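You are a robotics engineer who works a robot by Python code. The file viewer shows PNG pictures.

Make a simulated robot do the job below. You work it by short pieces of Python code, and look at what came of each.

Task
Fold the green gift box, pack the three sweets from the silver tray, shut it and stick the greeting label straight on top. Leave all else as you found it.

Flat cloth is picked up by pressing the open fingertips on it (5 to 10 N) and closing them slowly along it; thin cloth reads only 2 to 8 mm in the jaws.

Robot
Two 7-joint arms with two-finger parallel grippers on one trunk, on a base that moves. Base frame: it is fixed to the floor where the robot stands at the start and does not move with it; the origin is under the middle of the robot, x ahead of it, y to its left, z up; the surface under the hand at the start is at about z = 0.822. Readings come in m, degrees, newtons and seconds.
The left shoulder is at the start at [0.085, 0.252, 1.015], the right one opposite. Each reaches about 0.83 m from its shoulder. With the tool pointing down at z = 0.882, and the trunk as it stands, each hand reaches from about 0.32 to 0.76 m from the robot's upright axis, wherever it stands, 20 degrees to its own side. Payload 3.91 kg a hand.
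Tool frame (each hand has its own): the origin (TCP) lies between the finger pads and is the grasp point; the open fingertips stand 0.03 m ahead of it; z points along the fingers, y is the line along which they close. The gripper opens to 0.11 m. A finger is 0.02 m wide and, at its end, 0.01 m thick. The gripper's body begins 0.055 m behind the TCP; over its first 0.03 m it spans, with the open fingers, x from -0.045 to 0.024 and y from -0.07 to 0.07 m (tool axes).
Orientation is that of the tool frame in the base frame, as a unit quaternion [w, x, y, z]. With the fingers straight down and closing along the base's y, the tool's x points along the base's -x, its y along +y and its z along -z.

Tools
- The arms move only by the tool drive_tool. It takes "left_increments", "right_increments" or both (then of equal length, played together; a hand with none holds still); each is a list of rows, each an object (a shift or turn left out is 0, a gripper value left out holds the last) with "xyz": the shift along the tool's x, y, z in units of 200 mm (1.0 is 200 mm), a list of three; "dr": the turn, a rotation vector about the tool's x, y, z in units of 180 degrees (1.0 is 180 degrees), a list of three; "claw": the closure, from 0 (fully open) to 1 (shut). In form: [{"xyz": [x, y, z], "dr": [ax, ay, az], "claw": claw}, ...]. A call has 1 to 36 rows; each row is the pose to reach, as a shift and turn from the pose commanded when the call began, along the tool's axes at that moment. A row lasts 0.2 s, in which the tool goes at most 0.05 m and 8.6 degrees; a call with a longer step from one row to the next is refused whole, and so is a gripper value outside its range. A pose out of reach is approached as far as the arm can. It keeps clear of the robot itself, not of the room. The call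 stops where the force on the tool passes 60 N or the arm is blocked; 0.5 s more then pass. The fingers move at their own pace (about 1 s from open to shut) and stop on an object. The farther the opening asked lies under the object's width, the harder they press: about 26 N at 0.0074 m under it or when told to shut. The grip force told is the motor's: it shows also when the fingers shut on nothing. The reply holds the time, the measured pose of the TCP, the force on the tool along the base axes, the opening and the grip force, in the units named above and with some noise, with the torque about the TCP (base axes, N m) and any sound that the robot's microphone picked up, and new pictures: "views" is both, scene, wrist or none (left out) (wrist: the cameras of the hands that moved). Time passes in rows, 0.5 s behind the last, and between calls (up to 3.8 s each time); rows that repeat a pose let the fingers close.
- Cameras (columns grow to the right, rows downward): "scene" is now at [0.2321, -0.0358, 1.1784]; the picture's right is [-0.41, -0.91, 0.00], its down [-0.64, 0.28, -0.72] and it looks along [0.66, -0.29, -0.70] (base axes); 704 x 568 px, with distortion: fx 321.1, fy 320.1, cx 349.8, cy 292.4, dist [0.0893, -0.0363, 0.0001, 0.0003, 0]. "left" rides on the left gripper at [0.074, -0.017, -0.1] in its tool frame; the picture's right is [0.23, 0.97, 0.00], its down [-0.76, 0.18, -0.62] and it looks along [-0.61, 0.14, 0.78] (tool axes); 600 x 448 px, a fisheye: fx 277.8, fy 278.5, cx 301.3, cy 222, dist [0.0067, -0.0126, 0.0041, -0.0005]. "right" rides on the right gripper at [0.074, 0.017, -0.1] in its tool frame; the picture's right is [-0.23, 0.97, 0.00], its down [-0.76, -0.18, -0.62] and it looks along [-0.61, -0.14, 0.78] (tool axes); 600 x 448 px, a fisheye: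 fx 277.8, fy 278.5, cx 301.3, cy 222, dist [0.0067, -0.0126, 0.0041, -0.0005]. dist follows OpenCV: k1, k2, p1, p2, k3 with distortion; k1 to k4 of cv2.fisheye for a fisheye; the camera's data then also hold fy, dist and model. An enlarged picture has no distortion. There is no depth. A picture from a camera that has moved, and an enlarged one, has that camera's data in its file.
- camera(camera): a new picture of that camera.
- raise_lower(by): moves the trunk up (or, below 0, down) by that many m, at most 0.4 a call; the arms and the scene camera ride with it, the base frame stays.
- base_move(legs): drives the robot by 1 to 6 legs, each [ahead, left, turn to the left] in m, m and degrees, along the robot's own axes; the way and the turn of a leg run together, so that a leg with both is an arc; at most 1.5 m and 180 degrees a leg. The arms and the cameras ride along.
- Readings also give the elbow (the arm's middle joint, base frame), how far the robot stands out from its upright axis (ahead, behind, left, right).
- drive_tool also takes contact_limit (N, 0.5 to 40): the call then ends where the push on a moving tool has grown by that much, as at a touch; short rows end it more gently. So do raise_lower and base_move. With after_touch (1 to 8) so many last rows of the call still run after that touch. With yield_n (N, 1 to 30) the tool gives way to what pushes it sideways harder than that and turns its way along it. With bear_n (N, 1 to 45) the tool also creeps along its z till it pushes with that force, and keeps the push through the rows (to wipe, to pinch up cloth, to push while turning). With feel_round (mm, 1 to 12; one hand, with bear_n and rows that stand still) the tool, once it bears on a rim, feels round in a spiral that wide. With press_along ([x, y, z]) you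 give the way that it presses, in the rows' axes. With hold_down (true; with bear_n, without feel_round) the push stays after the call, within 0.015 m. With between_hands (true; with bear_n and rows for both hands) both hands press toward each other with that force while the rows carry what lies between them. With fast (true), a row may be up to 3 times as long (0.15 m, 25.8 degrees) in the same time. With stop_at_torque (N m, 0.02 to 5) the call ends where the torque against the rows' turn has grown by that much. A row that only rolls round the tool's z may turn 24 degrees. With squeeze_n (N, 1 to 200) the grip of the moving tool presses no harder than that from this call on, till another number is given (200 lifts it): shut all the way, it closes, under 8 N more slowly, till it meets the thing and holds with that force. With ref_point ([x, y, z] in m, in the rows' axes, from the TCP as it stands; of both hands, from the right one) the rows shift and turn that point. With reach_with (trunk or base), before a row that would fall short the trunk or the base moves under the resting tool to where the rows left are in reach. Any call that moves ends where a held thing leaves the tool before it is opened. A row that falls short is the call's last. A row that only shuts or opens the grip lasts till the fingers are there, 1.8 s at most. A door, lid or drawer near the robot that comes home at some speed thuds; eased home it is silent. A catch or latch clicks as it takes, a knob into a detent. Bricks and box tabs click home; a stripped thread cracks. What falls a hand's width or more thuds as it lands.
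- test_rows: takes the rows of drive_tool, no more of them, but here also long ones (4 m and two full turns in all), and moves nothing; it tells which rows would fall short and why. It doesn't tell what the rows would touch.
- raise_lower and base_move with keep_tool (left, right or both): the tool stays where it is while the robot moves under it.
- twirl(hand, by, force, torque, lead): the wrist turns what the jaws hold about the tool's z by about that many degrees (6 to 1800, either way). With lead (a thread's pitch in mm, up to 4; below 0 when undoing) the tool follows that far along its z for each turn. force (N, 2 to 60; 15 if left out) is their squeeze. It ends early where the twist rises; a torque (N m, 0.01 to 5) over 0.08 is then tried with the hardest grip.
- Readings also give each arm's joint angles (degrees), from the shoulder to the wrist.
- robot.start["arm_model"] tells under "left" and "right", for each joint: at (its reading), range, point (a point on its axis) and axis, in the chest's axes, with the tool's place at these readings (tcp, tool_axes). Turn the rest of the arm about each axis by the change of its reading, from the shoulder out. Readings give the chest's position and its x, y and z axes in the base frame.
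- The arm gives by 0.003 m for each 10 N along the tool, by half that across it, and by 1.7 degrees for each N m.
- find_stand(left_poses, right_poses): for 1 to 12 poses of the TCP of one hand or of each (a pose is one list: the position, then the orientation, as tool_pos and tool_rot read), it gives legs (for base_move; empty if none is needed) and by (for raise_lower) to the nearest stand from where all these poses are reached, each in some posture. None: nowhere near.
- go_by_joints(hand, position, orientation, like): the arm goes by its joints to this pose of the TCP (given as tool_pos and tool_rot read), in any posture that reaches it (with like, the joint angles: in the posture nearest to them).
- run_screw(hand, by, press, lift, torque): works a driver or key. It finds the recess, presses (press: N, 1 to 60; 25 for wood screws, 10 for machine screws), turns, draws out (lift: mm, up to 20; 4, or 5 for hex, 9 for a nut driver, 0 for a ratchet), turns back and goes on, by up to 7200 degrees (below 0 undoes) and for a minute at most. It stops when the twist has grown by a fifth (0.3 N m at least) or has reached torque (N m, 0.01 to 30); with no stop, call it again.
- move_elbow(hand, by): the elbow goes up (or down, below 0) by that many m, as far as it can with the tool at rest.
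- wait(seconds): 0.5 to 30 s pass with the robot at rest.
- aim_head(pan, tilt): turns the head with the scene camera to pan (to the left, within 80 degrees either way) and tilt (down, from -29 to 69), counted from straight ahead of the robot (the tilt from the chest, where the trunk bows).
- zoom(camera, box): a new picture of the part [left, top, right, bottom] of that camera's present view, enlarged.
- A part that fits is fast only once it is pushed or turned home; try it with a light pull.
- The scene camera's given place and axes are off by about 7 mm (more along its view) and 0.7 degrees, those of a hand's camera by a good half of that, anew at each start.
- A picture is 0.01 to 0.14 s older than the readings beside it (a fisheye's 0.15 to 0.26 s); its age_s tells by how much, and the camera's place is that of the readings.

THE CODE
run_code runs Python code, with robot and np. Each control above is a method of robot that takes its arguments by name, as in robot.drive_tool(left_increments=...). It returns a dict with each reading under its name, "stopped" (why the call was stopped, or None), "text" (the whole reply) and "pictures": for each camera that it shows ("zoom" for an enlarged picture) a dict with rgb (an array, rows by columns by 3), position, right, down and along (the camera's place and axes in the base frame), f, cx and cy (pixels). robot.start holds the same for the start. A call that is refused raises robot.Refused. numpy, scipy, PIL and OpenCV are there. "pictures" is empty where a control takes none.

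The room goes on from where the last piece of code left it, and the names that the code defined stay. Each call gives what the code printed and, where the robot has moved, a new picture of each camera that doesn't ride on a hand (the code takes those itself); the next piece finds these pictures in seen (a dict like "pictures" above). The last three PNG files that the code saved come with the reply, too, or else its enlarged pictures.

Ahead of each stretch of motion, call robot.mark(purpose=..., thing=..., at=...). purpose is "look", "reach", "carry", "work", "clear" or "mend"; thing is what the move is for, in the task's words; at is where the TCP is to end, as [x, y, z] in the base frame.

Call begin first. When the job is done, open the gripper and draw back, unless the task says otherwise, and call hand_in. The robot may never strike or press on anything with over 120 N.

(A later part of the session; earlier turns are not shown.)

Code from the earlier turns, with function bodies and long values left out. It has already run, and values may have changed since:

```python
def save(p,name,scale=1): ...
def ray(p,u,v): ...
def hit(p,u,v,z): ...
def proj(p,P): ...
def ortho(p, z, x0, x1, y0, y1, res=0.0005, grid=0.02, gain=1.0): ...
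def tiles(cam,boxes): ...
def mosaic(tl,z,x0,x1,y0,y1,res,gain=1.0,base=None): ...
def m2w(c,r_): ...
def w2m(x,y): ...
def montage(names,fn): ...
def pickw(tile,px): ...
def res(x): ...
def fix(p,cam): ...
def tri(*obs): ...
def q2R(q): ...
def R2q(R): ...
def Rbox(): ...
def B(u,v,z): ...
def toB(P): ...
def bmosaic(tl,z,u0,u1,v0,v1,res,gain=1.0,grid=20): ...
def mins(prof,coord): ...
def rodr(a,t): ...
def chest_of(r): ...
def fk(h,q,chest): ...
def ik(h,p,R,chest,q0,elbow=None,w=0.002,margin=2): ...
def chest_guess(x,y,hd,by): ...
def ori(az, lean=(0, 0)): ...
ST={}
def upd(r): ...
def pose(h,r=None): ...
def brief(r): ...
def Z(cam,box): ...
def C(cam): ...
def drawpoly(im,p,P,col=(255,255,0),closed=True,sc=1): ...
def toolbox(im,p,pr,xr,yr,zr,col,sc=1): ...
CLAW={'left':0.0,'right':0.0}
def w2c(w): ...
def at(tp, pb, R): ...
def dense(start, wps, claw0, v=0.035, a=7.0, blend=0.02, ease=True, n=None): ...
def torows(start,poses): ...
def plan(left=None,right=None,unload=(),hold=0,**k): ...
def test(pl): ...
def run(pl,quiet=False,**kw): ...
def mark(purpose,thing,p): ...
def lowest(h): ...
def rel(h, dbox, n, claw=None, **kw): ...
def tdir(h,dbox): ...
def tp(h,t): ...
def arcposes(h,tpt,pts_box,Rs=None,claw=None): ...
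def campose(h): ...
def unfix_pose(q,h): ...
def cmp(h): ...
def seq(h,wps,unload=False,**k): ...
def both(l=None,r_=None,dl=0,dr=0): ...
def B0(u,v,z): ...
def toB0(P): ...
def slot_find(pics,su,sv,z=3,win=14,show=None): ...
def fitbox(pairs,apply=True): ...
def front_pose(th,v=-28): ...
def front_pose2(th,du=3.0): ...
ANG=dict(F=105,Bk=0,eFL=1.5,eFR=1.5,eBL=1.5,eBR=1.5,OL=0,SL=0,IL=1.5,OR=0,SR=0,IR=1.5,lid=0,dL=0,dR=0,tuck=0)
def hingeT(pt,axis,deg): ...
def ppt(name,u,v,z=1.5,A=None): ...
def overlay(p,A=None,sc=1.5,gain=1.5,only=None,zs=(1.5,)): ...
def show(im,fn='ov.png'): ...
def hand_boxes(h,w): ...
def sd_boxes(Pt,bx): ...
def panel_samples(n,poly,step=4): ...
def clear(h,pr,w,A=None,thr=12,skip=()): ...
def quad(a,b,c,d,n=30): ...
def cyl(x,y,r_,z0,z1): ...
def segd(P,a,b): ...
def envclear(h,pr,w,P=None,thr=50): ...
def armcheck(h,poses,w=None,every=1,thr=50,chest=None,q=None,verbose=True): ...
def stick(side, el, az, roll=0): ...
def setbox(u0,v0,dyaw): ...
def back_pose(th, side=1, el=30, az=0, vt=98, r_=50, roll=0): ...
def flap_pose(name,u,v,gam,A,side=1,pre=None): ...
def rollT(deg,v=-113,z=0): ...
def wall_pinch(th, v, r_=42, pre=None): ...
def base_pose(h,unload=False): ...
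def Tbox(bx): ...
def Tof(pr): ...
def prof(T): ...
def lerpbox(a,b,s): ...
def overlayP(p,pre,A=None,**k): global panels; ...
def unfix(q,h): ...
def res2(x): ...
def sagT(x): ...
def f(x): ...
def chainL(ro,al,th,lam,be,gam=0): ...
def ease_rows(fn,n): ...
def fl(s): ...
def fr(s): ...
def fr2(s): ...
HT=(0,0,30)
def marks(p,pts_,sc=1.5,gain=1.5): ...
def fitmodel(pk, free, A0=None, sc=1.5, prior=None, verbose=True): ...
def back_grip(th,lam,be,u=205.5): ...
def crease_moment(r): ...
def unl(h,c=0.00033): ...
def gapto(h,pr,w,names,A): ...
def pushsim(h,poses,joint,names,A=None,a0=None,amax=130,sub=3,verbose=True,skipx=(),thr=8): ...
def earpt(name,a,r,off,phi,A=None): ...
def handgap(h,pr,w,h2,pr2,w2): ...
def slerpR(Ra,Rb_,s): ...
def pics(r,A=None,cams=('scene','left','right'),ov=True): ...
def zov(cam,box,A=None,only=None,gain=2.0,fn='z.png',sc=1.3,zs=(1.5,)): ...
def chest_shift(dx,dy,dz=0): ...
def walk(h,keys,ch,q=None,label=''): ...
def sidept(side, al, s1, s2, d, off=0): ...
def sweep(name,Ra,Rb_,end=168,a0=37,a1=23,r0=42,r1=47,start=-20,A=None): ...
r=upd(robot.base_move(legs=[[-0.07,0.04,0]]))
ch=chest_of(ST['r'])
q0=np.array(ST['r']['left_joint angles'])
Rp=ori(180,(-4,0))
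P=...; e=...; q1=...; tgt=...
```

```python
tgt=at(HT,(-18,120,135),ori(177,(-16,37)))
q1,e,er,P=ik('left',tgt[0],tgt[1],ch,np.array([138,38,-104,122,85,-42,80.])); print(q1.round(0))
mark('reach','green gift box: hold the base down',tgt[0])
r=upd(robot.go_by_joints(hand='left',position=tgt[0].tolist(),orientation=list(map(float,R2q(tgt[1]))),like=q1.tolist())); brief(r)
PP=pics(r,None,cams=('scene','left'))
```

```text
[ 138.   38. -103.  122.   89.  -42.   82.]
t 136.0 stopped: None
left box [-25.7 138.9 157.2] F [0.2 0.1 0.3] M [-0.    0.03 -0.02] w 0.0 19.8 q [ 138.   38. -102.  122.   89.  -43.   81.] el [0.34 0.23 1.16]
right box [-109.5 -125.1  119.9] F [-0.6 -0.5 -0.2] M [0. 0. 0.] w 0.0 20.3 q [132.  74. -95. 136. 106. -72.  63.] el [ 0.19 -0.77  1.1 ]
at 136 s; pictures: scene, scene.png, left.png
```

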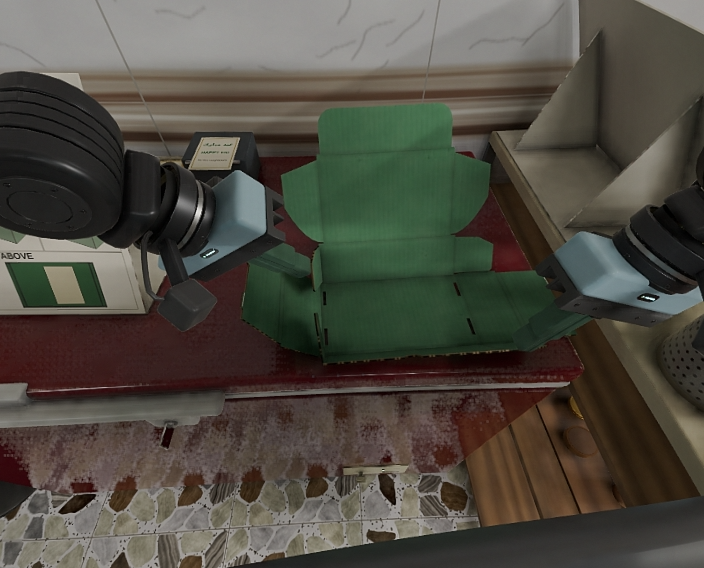

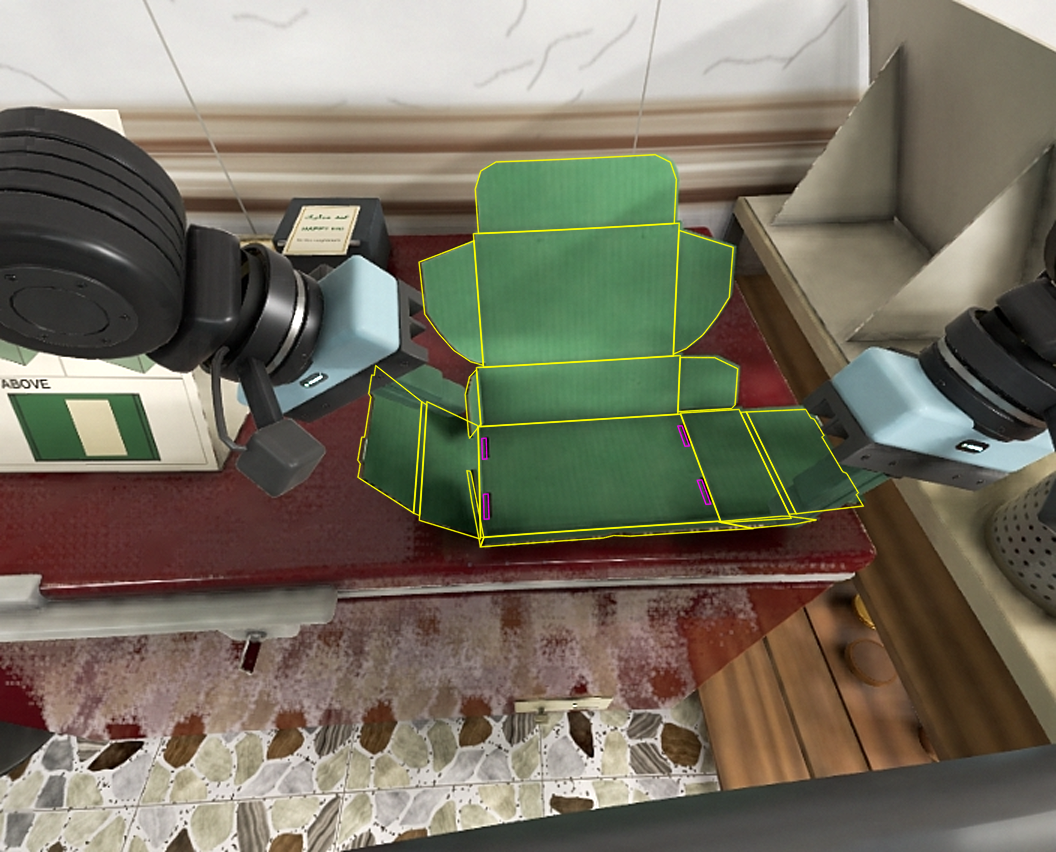

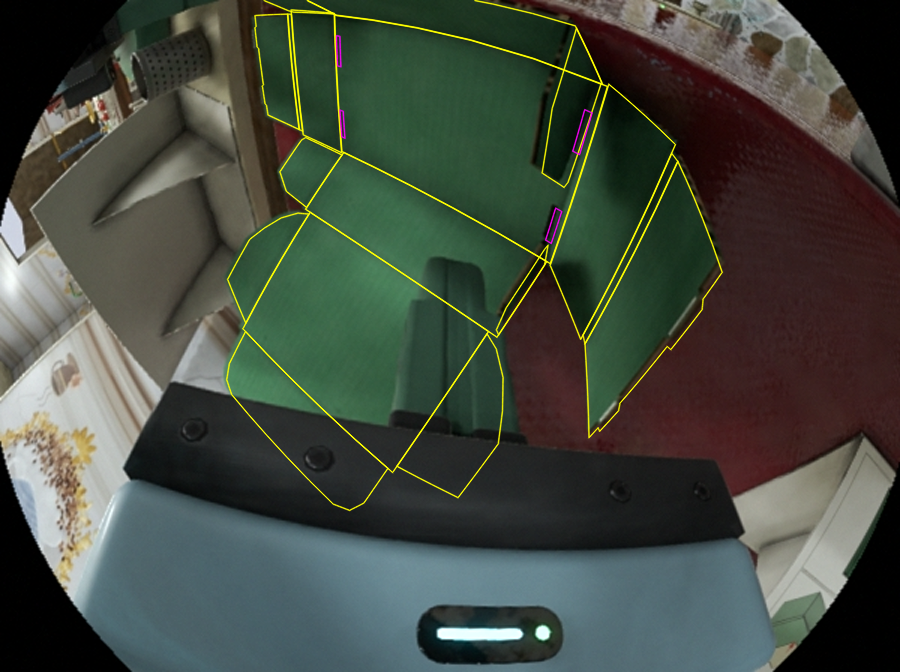

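```python
ANG['eFL']=85; ANG['eBL']=85
Rp=ori(180,(-3,0)); RL=pose('left')[1]
wl=[at(HT,(-6,70,100),slerpR(RL,Rp,0.65))+(w2c(25),0.04), at(HT,(0,54,45),Rp)+(w2c(50),0.035), at(HT,(0,54,9),Rp)+(w2c(50),0.02), at(HT,(0,54,-4.5),Rp)+(w2c(50),0.004)]
RfR=ori(180,(-4,-25)); RfR2=ori(180,(8,-30))
wr=[at(HT,(-124,-145,75),RfR)+(1.0,0.025), at(HT,(-122,-150,36),RfR)+(1.0,0.02)]
sl=seq('left',wl,blend=0.012); sr=seq('right',wr,blend=0.012)
pl=both(sl,sr,dr=len(sl[1])-len(sr[1])-2)
for a,b in zip(pl[1]['left'],pl[1]['right']): print(toB(a[0]+a[1]@[0,0,.03]).round(0),clear('left',a,110*(1-a[2]),thr=12),toB(b[0]+b[1]@[0,0,.03]).round(0),clear('right',b,0,thr=14))
qR=armcheck('right',pl[1]['right'],every=4,thr=60); qL=armcheck('left',pl[1]['left'],every=4,thr=60); test(pl)
ws=sweep('eFR',RfR,RfR2,start=-30,end=170)
D=dense(pl[1]['right'][-1][:2],ws,1.0,blend=0.012)
o=pushsim('right',D,'eFR',['eFR'],amax=179)
print([handgap('right',x,0,'left',pl[1]['left'][-1],50) for x in D[-5::2]]); armcheck('right',D,every=4,q=qR,thr=60)
```

```text
[-16. 114. 129.] {} [-110. -114.   92.] {}
[-13.  99. 119.] {} [-110. -114.   92.] {}
[-10.  85. 110.] {} [-110. -114.   92.] {}
[-6. 72. 99.] {} [-110. -114.   92.] {}
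[-3. 62. 74.] {} [-110. -114.   92.] {}
[-1. 56. 47.] {} [-114. -123.   87.] {}
[-0. 54. 25.] {} [-122. -140.   77.] {}
[-0. 54.  9.] {'base:f-': 5.7, 'table:f+': 8.6} [-123. -147.   61.] {}
[-0. 54.  4.] {'base:f+': 0.8, 'table:f+': 3.7} [-122. -149.   42.] {'eFR:f+': 12.0}
[-0. 54.  0.] {'base:f+': -3.2, 'table:f+': -0.4} [-122. -150.   36.] {'eFR:f+': 12.3}
[-0. 54. -3.] {'base:f+': -5.5, 'table:f+': -3.6} [-122. -150.   36.] {'eFR:f+': 12.3}
[-0. 54. -4.] {'base:f+': -5.5, 'table:f+': -5.0} [-122. -150.   36.] {'eFR:f+': 12.3}
0 [132.  74. -95. 136. 106. -73.  63.] err 0.000 0.0 el [ 0.19 -0.77  1.11] {}
4 [132.  74. -95. 136. 106. -73.  63.] err 0.000 0.0 el [ 0.19 -0.77  1.11] {}
8 [ 126.   86. -100.  140.   98.  -63.   53.] err 0.000 0.0 el [ 0.12 -0.79  1.09] {'cups:elbow': 56}
11 [ 125.   86. -101.  139.   97.  -63.   53.] err 0.000 0.0 el [ 0.12 -0.79  1.08] {'cups:fore': 53}
0 [ 139.   35. -102.  120.   91.  -46.   82.] err 0.000 0.0 el [0.35 0.21 1.17] {}
4 [ 139.    7. -107.   95.  103.  -67.   81.] err 0.000 0.0 el [0.39 0.06 1.18] {}
8 [ 133.   -0. -112.   86.  102.  -69.   80.] err 0.000 0.0 el [0.4  0.02 1.15] {}
11 [ 132.   -1. -113.   86.  101.  -68.   80.] err 0.000 0.0 el [0.4  0.01 1.14] {}
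12 rows: every row is in reach
0 tip [-119. -146.   28.] w 0 eFR 1.5  {}
1 tip [-111. -142.   18.] w 0 eFR 1.5  {}
2 tip [-102. -148.   23.] w 0 eFR 12.5 ('eFR', 'F+', array([-126., -148.])) {}
3 tip [ -93. -152.   29.] w 0 eFR 23.5 ('eFR', 'F+', array([-124., -154.])) {}
4 tip [ -83. -153.   35.] w 0 eFR 32.5 ('eFR', 'f+', array([-120., -161.])) {}
5 tip [ -74. -150.   41.] w 0 eFR 44.5 ('eFR', 'f+', array([-119., -163.])) {}
6 tip [ -65. -144.   47.] w 0 eFR 57.5 ('eFR', 'f+', array([-106., -156.])) {}
7 tip [ -57. -136.   50.] w 0 eFR 70.5 ('eFR', 'f+', array([-102., -160.])) {}
8 tip [ -50. -128.   51.] w 0 eFR 82.5 ('eFR', 'f+', array([ -98., -160.])) {}
9 tip [ -45. -117.   50.] w 0 eFR 93.5 ('eFR', 'f+', array([ -98., -160.])) {}
10 tip [ -42. -106.   49.] w 0 eFR 108.5 ('eFR', 'f+', array([-102., -152.])) {}
11 tip [-42. -95.  46.] w 0 eFR 120.5 ('eFR', 'f+', array([-102., -156.])) {}
12 tip [-44. -88.  44.] w 0 eFR 129.5 ('eFR', 'f+', array([ -98., -160.])) {}
13 tip [-47. -81.  42.] w 0 eFR 138.5 ('eFR', 'f+', array([-102., -160.])) {}
14 tip [-52. -75.  39.] w 0 eFR 147.5 ('eFR', 'f+', array([ -98., -156.])) {}
15 tip [-57. -70.  35.] w 0 eFR 156.5 ('eFR', 'f+', array([ -98., -156.])) {}
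16 tip [-62. -67.  32.] w 0 eFR 164.5 ('eFR', 'f-', array([ -94., -148.])) {}
17 tip [-64. -66.  31.] w 0 eFR 168.5 ('eFR', 'f-', array([ -94., -148.])) {'F:f-': 6.9}
[('body', 82, 135), ('body', 70, 125), ('body', 66, 120)]
0 [ 124.   84. -102.  139.   95.  -61.   54.] err 0.000 0.0 el [ 0.13 -0.78  1.08] {'cups:fore': 48}
4 [ 125.   81. -101.  132.   99.  -63.   50.] err 0.000 0.0 el [ 0.15 -0.78  1.09] {'cups:elbow': 56}
8 [126.  72. -99. 123. 106. -65.  49.] err 0.000 0.0 el [ 0.2  -0.76  1.09] {}
12 [123.  64. -99. 116. 114. -65.  48.] err 0.000 0.0 el [ 0.24 -0.74  1.09] {'cups:elbow': 55}
16 [ 122.   62. -100.  120.  111.  -61.   53.] err 0.000 0.0 el [ 0.25 -0.74  1.09] {'cups:elbow': 53}
17 [ 122.   62. -100.  121.  110.  -61.   53.] err 0.000 0.0 el [ 0.25 -0.74  1.08] {'cups:elbow': 52}
at 136 s; pictures: scene
```

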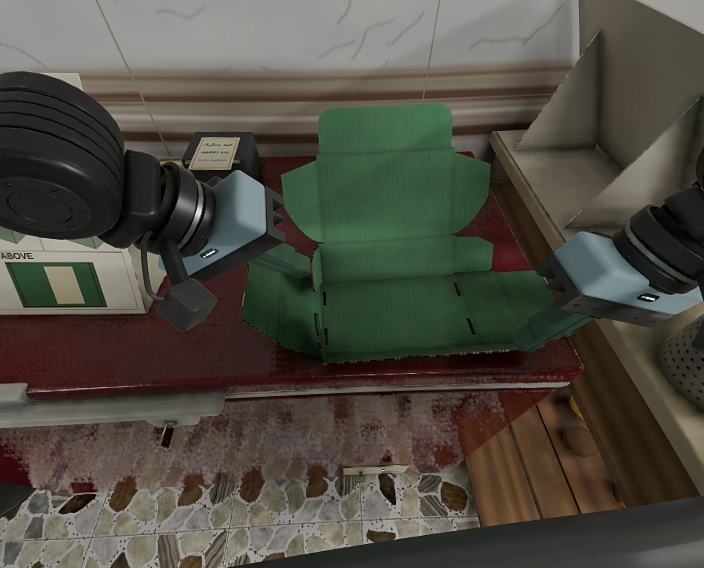

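```python
mark('reach','green gift box: hold the base, front-right ear',pl[1]['right'][-1][0])
r=run(pl)
PP=pics(r,None,cams=('scene','right'))
```

```text
t 139.2 stopped: None
left box [-1.8 53.4 32.4] F [ 1.6  4.1 15.6] M [ 0.16  0.08 -0.03] w 0.0493 0.0 q [ 133.   -1. -112.   86.  101.  -69.   80.] el [0.4  0.01 1.15]
right box [-122.5 -160.6   61.4] F [0.3 1.2 0.1] M [0.02 0.   0.01] w 0.0 20.5 q [123.  86. -99. 139.  96. -62.  53.] el [ 0.12 -0.79  1.08]
["left joints allow a turn about the tool's z of: [250.0, -90.0]", "right joints allow a turn about the tool's z of: [110.0, -220.0]"]
at 139 s; pictures: scene, scene.png, right.png
```

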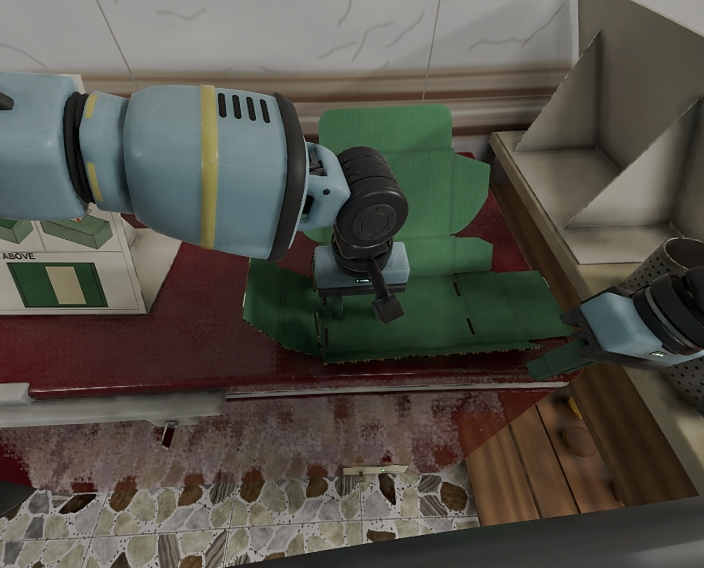

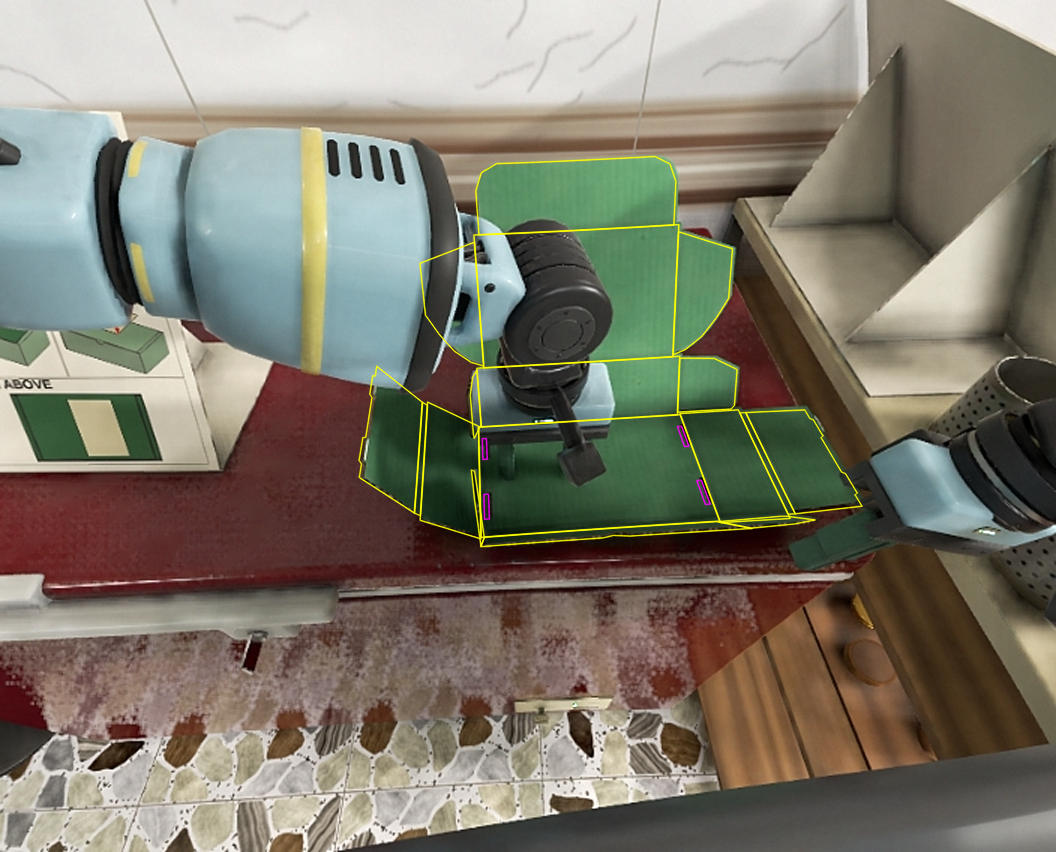

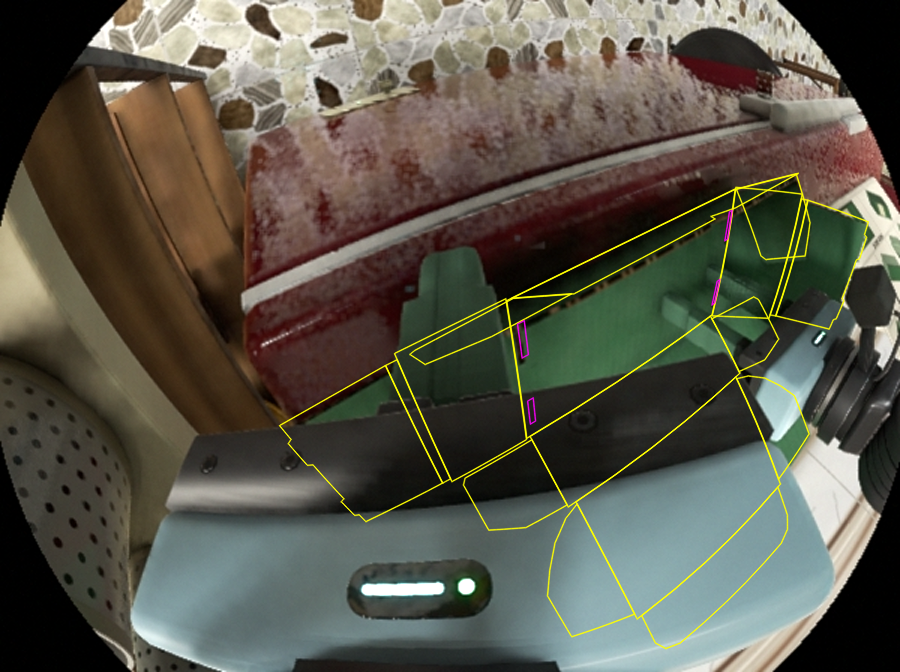

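```python
ws=[at(HT,(-104,-151,32),RfR)+(1.0,0.015)]+sweep('eFR',RfR,RfR2,end=171)[2:]
sr=seq('right',ws,blend=0.012)
pL,RL=pose('left'); sl=((pL,RL),[(pL+np.array([0,0,-0.002]),RL,CLAW['left']),(pL+np.array([0,0,-0.004]),RL,CLAW['left'])])
pl=both(sl,sr)
print([toB(x[0]+x[1]@[0,0,.03]).round(0).tolist() for x in pl[1]['right']])
mark('work','green gift box: front-right ear',pl[1]['right'][-1][0])
r=run(pl)
PP=pics(r,{'eFR':163,'F':54},cams=('scene','right','left'))
```

```text
[[-113.0, -149.0, 33.0], [-100.0, -152.0, 32.0], [-89.0, -153.0, 33.0], [-79.0, -152.0, 38.0], [-70.0, -148.0, 44.0], [-62.0, -141.0, 49.0], [-54.0, -133.0, 50.0], [-48.0, -124.0, 51.0], [-44.0, -114.0, 50.0], [-41.0, -103.0, 48.0], [-42.0, -93.0, 45.0], [-45.0, -86.0, 43.0], [-48.0, -80.0, 41.0], [-53.0, -74.0, 38.0], [-58.0, -70.0, 35.0], [-62.0, -67.0, 32.0], [-64.0, -65.0, 31.0]]
t 143.5 stopped: None
left box [-1.8 53.4 32.3] F [ 0.3  4.4 23.6] M [ 0.18  0.16 -0.05] w 0.0493 0.0 q [ 132.   -1. -112.   86.  101.  -69.   80.] el [0.4  0.01 1.14]
right box [-61.6 -83.5  56.6] F [ 0.4 -0.1  0.5] M [0.01 0.02 0.02] w 0.0 20.2 q [121.  63. -99. 121. 110. -61.  54.] el [ 0.25 -0.74  1.08]
["left joints allow a turn about the tool's z of: [250.0, -90.0]", "right joints allow a turn about the tool's z of: [120.0, -230.0]"]
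at 144 s; pictures: scene, scene.png, right.png, left.png
```

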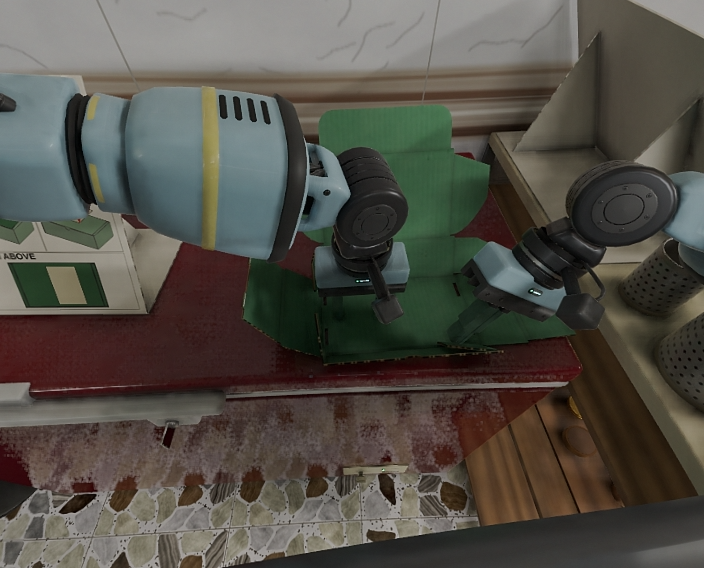

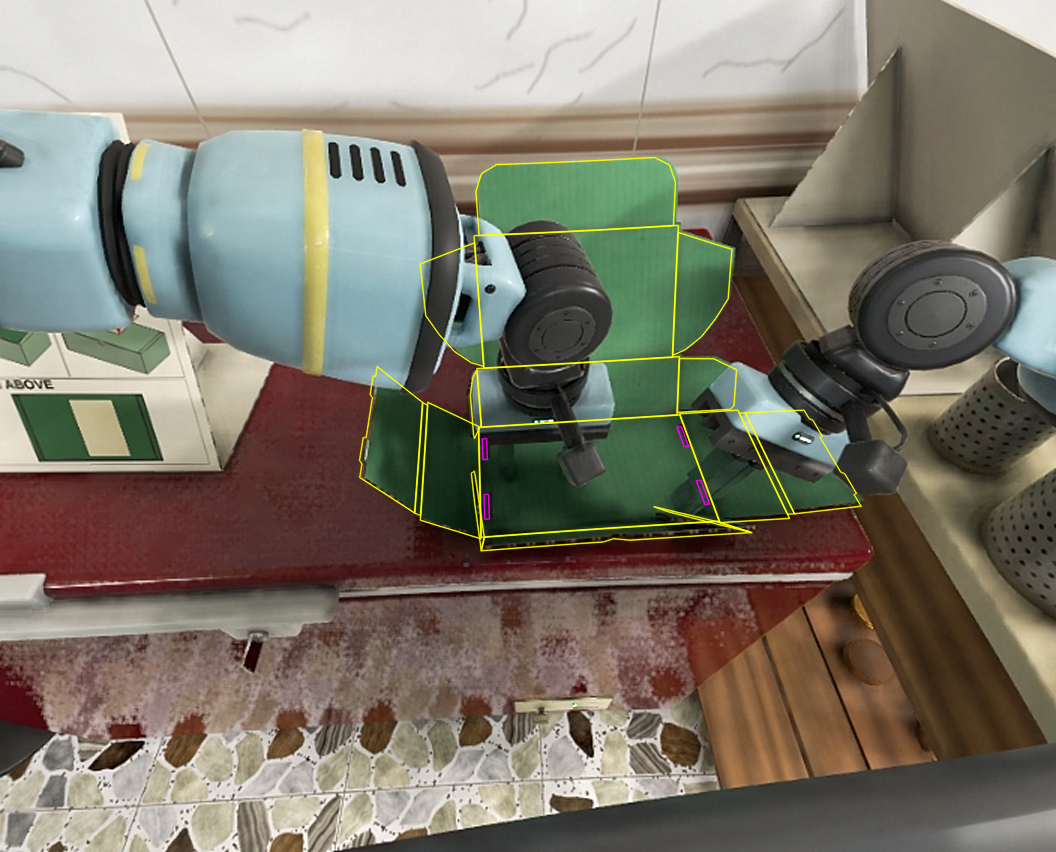

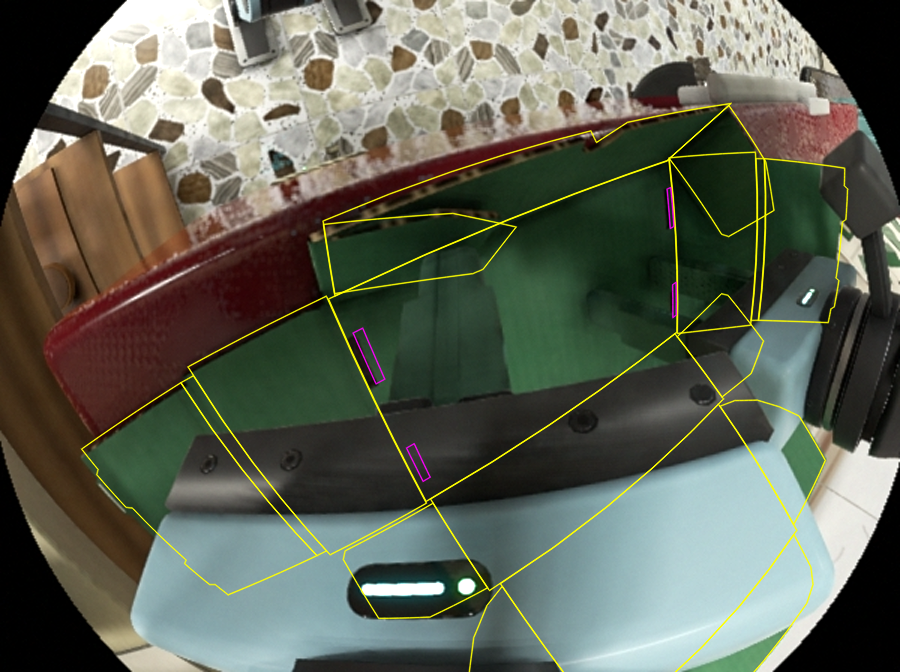

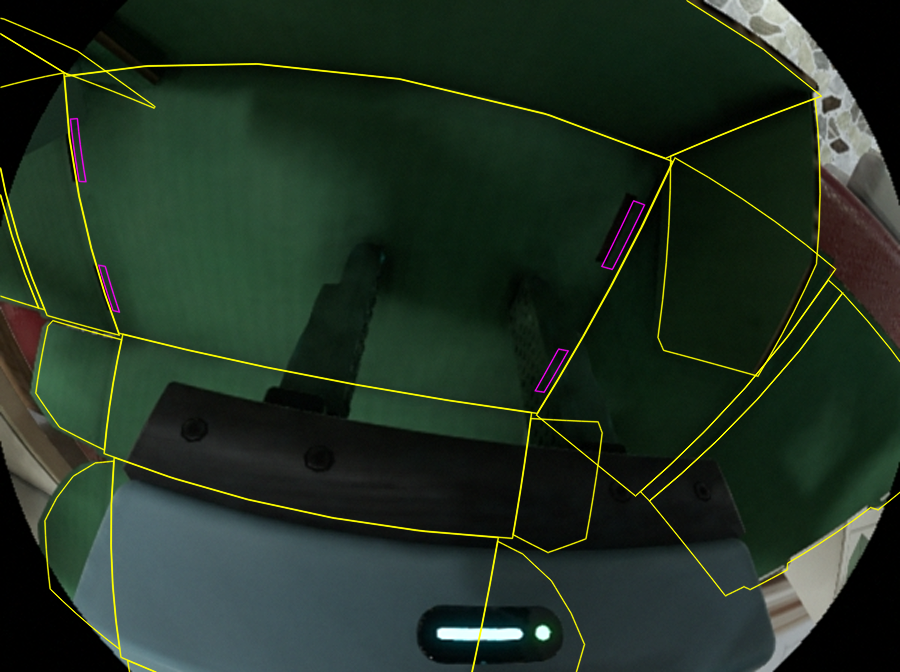

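```python
ANG['F']=57; ANG['eFR']=87
R0=pose('right')[1]
RbR=ori(180,(-8,-22)); RbR2=ori(180,(-20,-25))
w1=[at(HT,(-44,-90,44),R0)+(1.0,0.02), at(HT,(-36,-130,58),slerpR(R0,RbR,0.3))+(1.0,0.035), at(HT,(30,-160,70),slerpR(R0,RbR,0.8))+(1.0,0.045), at(HT,(100,-176,70),RbR)+(1.0,0.045), at(HT,(124,-170,54),RbR)+(1.0,0.03), at(HT,(123,-158,32),RbR)+(1.0,0.025)]
pl=plan(right=w1,blend=0.012)
for x in pl[1]['right']: print(toB(x[0]+x[1]@[0,0,.03]).round(0),clear('right',x,0,thr=14,skip=('eFR',)))
qR=armcheck('right',pl[1]['right'],every=1,thr=50); test(pl)
Ab={'Bk':58}
ws=[at(HT,(106,-156,30),RbR)+(1.0,0.015)]+sweep('eBR',RbR,RbR2,end=169,A=Ab,a1=22,r1=48)[2:]
D=dense(pl[1]['right'][-1][:2],ws,1.0,blend=0.012)
o=pushsim('right',D,'eBR',['eBR'],amax=179,A=Ab,thr=14)
print([handgap('right',x,0,'left',pose('left'),50) for x in D[-5::2]]); armcheck('right',D,every=3,q=qR,thr=50)
```

```text
[-60. -75.  35.] {'F:f-': 12.2}
[-48. -87.  42.] {}
[ -40. -111.   51.] {}
[ -20. -137.   61.] {}
[  19. -154.   68.] {}
[  59. -167.   70.] {}
[  98. -174.   68.] {}
[ 120. -170.   54.] {'eBR:f+': 13.0}
[ 123. -162.   39.] {'eBR:f+': 10.1, 'dR:F+': 14.0}
[ 123. -158.   32.] {'eBR:f+': 8.5, 'dR:F+': 13.6}
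0 [121.  63. -98. 119. 111. -63.  52.] err 0.000 0.0 el [ 0.24 -0.74  1.09] {}
1 [122.  64. -98. 117. 113. -65.  49.] err 0.000 0.0 el [ 0.24 -0.74  1.09] {}
2 [123.  67. -97. 117. 112. -67.  47.] err 0.000 0.0 el [ 0.22 -0.75  1.09] {}
3 [125.  69. -97. 115. 110. -68.  44.] err 0.000 0.0 el [ 0.21 -0.76  1.1 ] {}
4 [126.  67. -96. 110. 107. -69.  42.] err 0.000 0.0 el [ 0.22 -0.75  1.1 ] {}
5 [126.  64. -96. 102. 106. -69.  38.] err 0.000 0.0 el [ 0.24 -0.74  1.1 ] {}
6 [125.  60. -96.  94. 106. -69.  34.] err 0.000 0.0 el [ 0.26 -0.73  1.1 ] {'card2:fore': 33}
7 [124.  56. -96.  88. 106. -68.  31.] err 0.000 0.0 el [ 0.28 -0.71  1.1 ] {'card2:fore': 27}
8 [122.  54. -96.  87. 105. -66.  32.] err 0.000 0.0 el [ 0.28 -0.71  1.09] {'card2:fore': 35}
9 [121.  54. -97.  88. 105. -65.  32.] err 0.000 0.0 el [ 0.29 -0.71  1.09] {'card2:fore': 40}
10 rows: every row is in reach
0 tip [ 116. -157.   31.] w 0 eBR 1.5  {'dR:body': 11.9}
1 tip [ 102. -155.   31.] w 0 eBR 13.5 ('eBR', 'f+', array([ 123., -156.])) {}
2 tip [  91. -154.   32.] w 0 eBR 32.5 ('eBR', 'F+', array([ 122., -156.])) {}
3 tip [  80. -152.   37.] w 0 eBR 43.5 ('eBR', 'F+', array([ 120., -161.])) {}
4 tip [  71. -149.   43.] w 0 eBR 50.5 ('eBR', 'F+', array([ 118., -164.])) {}
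5 tip [  62. -142.   48.] w 0 eBR 61.5 ('eBR', 'f+', array([ 102., -156.])) {}
6 tip [  54. -135.   50.] w 0 eBR 73.5 ('eBR', 'f+', array([  98., -160.])) {}
7 tip [  48. -126.   50.] w 0 eBR 84.5 ('eBR', 'f+', array([  98., -160.])) {}
8 tip [  43. -116.   50.] w 0 eBR 96.5 ('eBR', 'f+', array([ 106., -152.])) {}
9 tip [  40. -105.   48.] w 0 eBR 109.5 ('eBR', 'f+', array([ 102., -156.])) {}
10 tip [ 40. -94.  45.] w 0 eBR 120.5 ('eBR', 'f+', array([  98., -160.])) {}
11 tip [ 42. -87.  43.] w 0 eBR 129.5 ('eBR', 'f+', array([  98., -160.])) {}
12 tip [ 46. -81.  41.] w 0 eBR 137.5 ('eBR', 'f+', array([  98., -160.])) {}
13 tip [ 50. -75.  38.] w 0 eBR 146.5 ('eBR', 'f+', array([  98., -164.])) {}
14 tip [ 55. -70.  35.] w 0 eBR 154.5 ('eBR', 'f+', array([  98., -160.])) {}
15 tip [ 60. -66.  32.] w 0 eBR 161.5 ('eBR', 'f+', array([  98., -160.])) {'Bk:f-': 12.0}
16 tip [ 62. -65.  31.] w 0 eBR 165.5 ('eBR', 'f-', array([  94., -148.])) {'Bk:f-': 9.5}
[('body', 70, 116), ('body', 60, 104), ('body', 55, 100)]
0 [122.  55. -97.  90. 104. -64.  33.] err 0.000 0.0 el [ 0.28 -0.71  1.09] {'card2:fore': 43}
3 [123.  60. -97.  99. 102. -64.  39.] err 0.000 0.0 el [ 0.26 -0.73  1.09] {}
6 [124.  63. -97. 108.  99. -62.  46.] err 0.000 0.0 el [ 0.25 -0.74  1.1 ] {}
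9 [123.  64. -98. 118.  86. -54.  57.] err 0.000 0.0 el [ 0.24 -0.74  1.09] {}
12 [122.  61. -98. 119.  81. -52.  63.] err 0.000 0.0 el [ 0.25 -0.73  1.09] {}
15 [121.  58. -99. 116.  80. -51.  64.] err 0.000 0.0 el [ 0.27 -0.72  1.08] {}
16 [121.  57. -99. 115.  80. -51.  64.] err 0.000 0.0 el [ 0.27 -0.72  1.08] {}
at 144 s; pictures: scene
```

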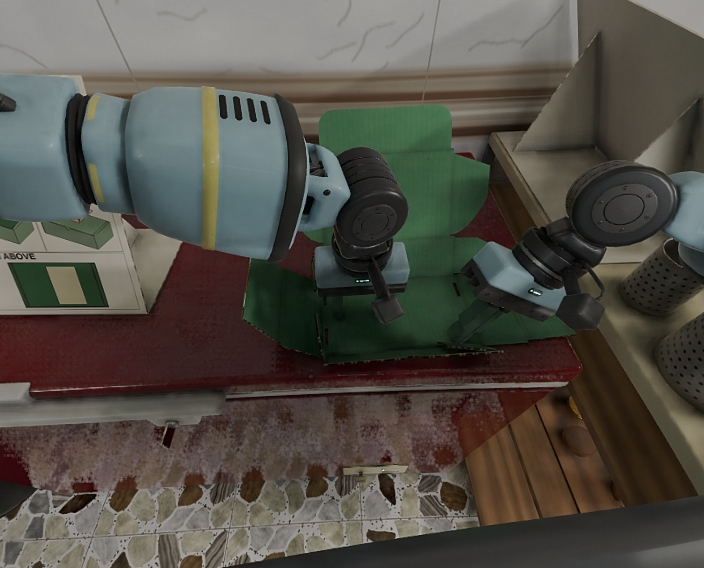

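```python
Ab={'Bk':57}
ws=[at(HT,(106,-156,30),RbR)+(1.0,0.015)]+sweep('eBR',RbR,RbR2,end=171,A=Ab,a1=22,r1=48)[2:]
pl=plan(right=w1+ws,blend=0.012); print(len(pl[1]['right']))
print([toB(x[0]+x[1]@[0,0,.03]).round(0).tolist() for x in pl[1]['right'][5:13]],[clear('right',x,0,thr=7,skip=('eFR',)) for x in pl[1]['right'][5:10]])
mark('work','green gift box: back-right ear',pl[1]['right'][-1][0])
r=run(pl)
PP=pics(r,{'eBR':165,'Bk':55},cams=('scene','right','left'))
```

```text
25
[[78.0, -171.0, 70.0], [113.0, -173.0, 62.0], [123.0, -164.0, 42.0], [115.0, -157.0, 31.0], [102.0, -155.0, 31.0], [90.0, -154.0, 32.0], [80.0, -152.0, 37.0], [70.0, -148.0, 43.0]] [{}, {}, {}, {'eBR:f+': 1.2}, {'eBR:f+': -6.4}]
t 148.8 stopped: None
left box [-1.8 53.3 32.3] F [ 0.5  4.2 24.5] M [ 0.19  0.17 -0.07] w 0.0493 0.1 q [ 132.   -1. -112.   86.  101.  -68.   80.] el [0.4  0.02 1.15]
right box [ 53.7 -74.3  56. ] F [-0.1  0.4  1. ] M [ 0.   -0.01 -0.01] w 0.0 20.6 q [ 122.   56. -101.  115.   80.  -49.   64.] el [ 0.28 -0.72  1.09]
["right joints allow a turn about the tool's z of: [110.0, -230.0]"]
at 149 s; pictures: scene, scene.png, right.png, left.png
```

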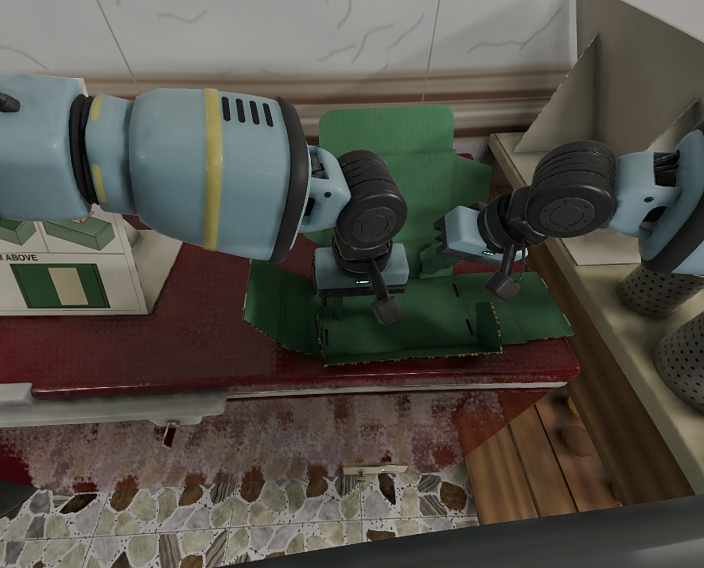

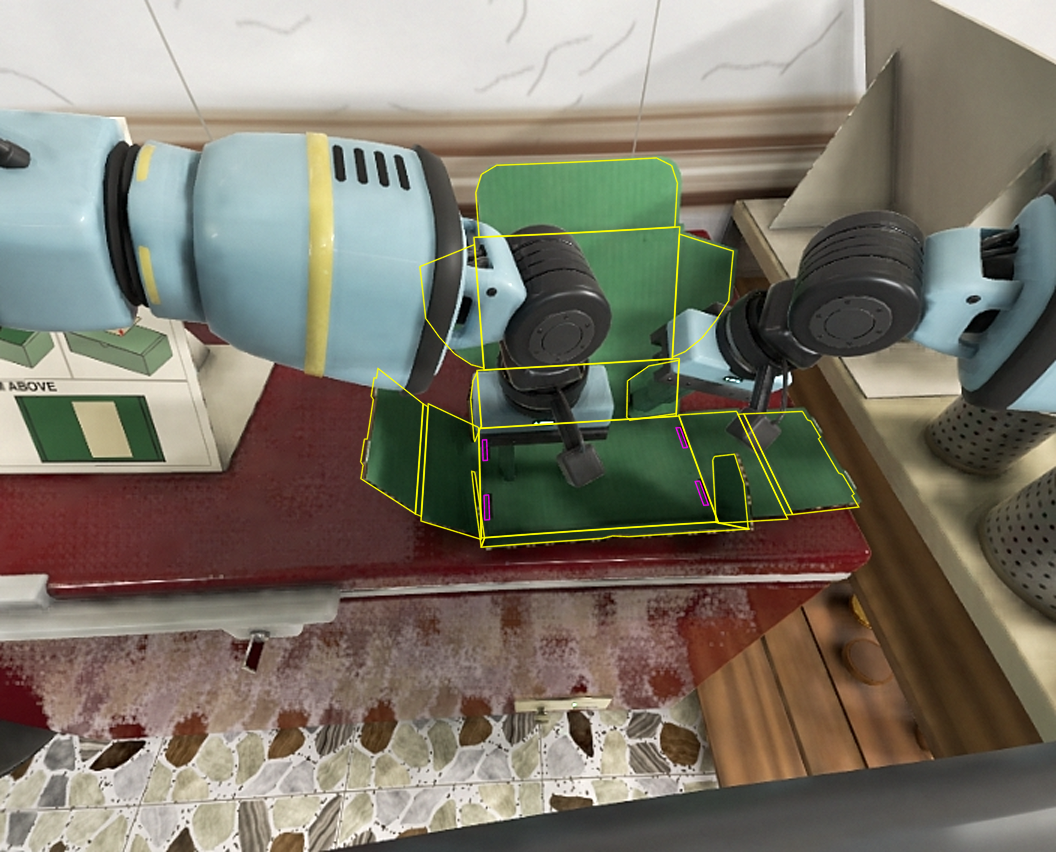

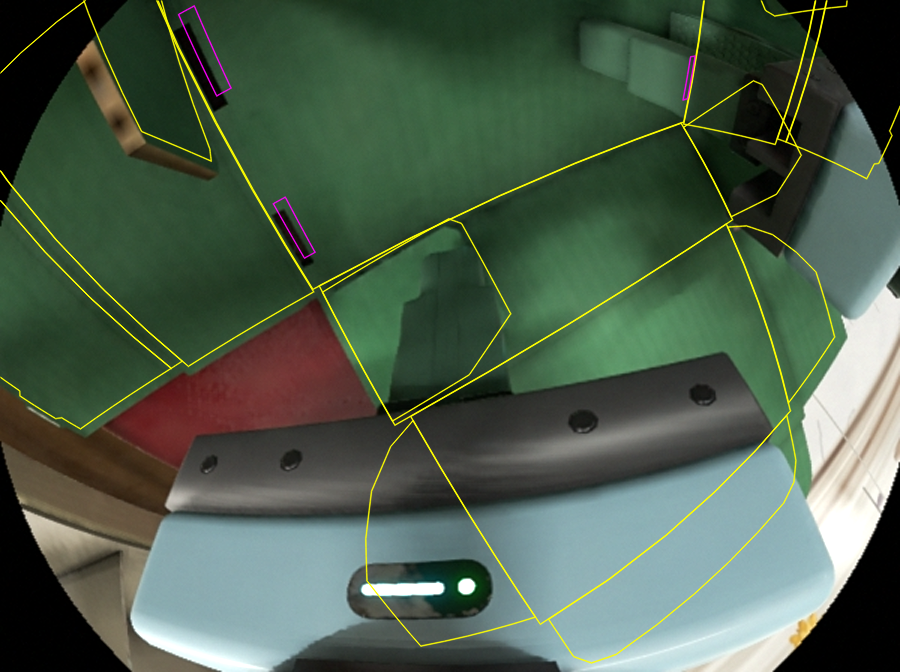

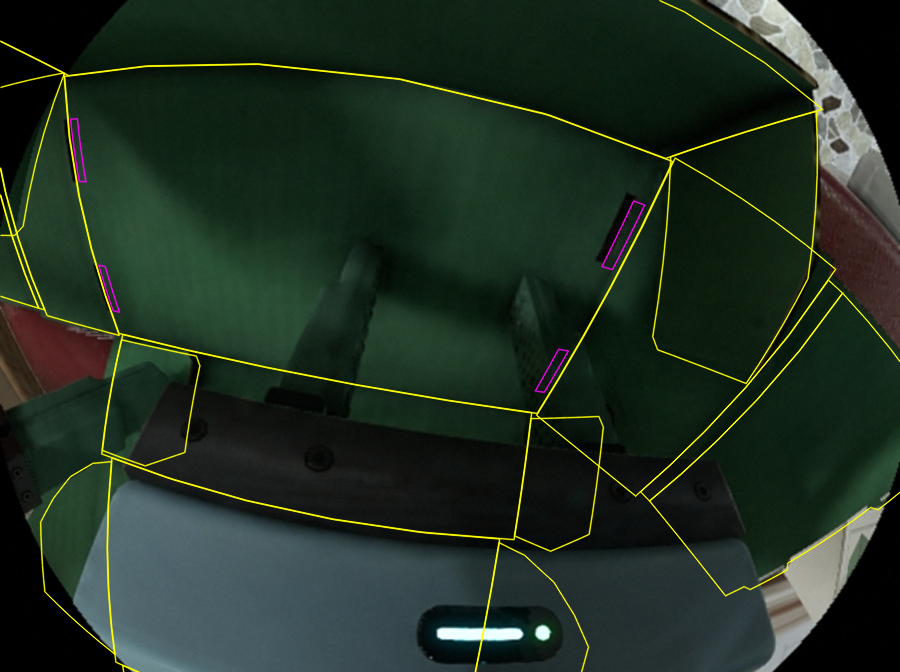

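```python
ANG['Bk']=56; ANG['eBR']=86
R0=pose('right')[1]; RH=ori(270,(0,-4))
w=[at(HT,(44,-90,44),slerpR(R0,RH,0.1))+(1.0,0.02), at(HT,(34,-125,66),slerpR(R0,RH,0.35))+(1.0,0.03), at(HT,(12,-124,96),slerpR(R0,RH,0.7))+(w2c(30),0.03), at(HT,(0,-114,92),RH)+(w2c(100),0.03)]
pl=plan(right=w,blend=0.012,a=8)
for x in pl[1]['right']: print(toB(x[0]+x[1]@[0,0,.03]).round(0),round(110*(1-x[2])),clear('right',x,110*(1-x[2]),thr=14),handgap('right',x,110*(1-x[2]),'left',pose('left'),50))
qR=armcheck('right',pl[1]['right'],every=3,thr=50); test(pl)
```

```text
[ 58. -69.  34.] 0 {'eBR:F-': 7.1, 'eBR:c-': 13.5} ('body', 60, 104)
[ 48. -84.  41.] 0 {'eBR:F-': -2.1} ('body', 75, 119)
[ 42. -97.  49.] 0 {'eBR:F-': -6.0} ('body', 85, 131)
[  38. -109.   56.] 0 {'eBR:f-': -5.6} ('body', 94, 141)
[  35. -120.   63.] 0 {'eBR:f+': -4.1} ('body', 105, 150)
[  31. -125.   71.] 5 {'eBR:f+': 3.2} ('body', 109, 152)
[  25. -124.   78.] 12 {'eBR:f-': 8.6} ('body', 109, 147)
[  20. -124.   85.] 19 {'eBR:f-': 14.0} ('f+', 107, 143)
[  15. -124.   92.] 26 {} ('f+', 107, 138)
[  10. -123.   95.] 39 {} ('f+', 105, 130)
[   7. -120.   94.] 58 {} ('f+', 102, 119)
[   4. -117.   93.] 78 {} ('cable', 97, 108)
[   1. -115.   92.] 93 {} ('cable', 93, 98)
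[  -0. -114.   92.] 100 {} ('cable', 90, 94)
0 [ 122.   58. -101.  115.   82.  -50.   60.] err 0.000 0.0 el [ 0.27 -0.72  1.09] {}
3 [125.  62. -99. 114.  94. -59.  31.] err 0.000 0.0 el [ 0.25 -0.74  1.1 ] {}
6 [129.  61. -97. 112. 101. -70.   7.] err 0.000 0.0 el [ 0.25 -0.73  1.11] {}
9 [132.  57. -97. 112. 102. -79. -11.] err 0.000 0.0 el [ 0.27 -0.72  1.13] {}
12 [133.  53. -98. 112. 100. -85. -26.] err 0.000 0.0 el [ 0.29 -0.7   1.13] {}
13 [133.  52. -98. 113. 100. -85. -28.] err 0.000 0.0 el [ 0.29 -0.7   1.14] {}
14 rows: every row is in reach
at 149 s; pictures: scene
```

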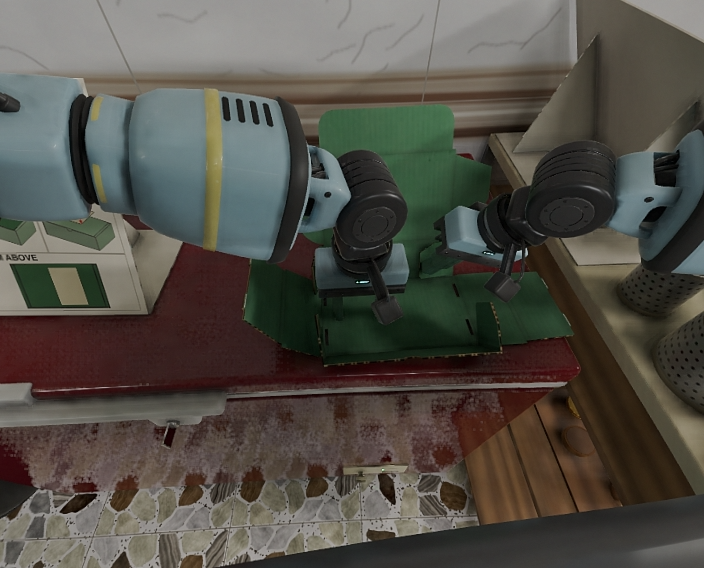

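```python
mark('reach','green gift box: right ears (hold the walls upright)',pl[1]['right'][-1][0])
r=run(pl)
zr=zov('right',[130,60,470,330],None,gain=2.5,fn='a.png',sc=1.5)
zs=zov('scene',[420,210,540,370],None,gain=2.5,fn='b.png',sc=1.5)
PP=pics(r,None,cams=('scene',))
```

```text
t 152.1 stopped: None
left box [-1.8 53.2 32.3] F [ 1.   3.5 23.5] M [ 0.17  0.15 -0.06] w 0.0493 0.0 q [ 133.   -1. -113.   86.  101.  -68.   80.] el [0.4  0.02 1.15]
right box [   1.  -117.2  121.4] F [0.2 0.5 0.6] M [ 0.01 -0.02  0.  ] w 0.0999 0.0 q [132.  52. -97. 113. 100. -86. -28.] el [ 0.29 -0.7   1.13]
["right joints allow a turn about the tool's z of: [200.0, -140.0]"]
at 152 s; pictures: scene, a.png, b.png, scene.png
```

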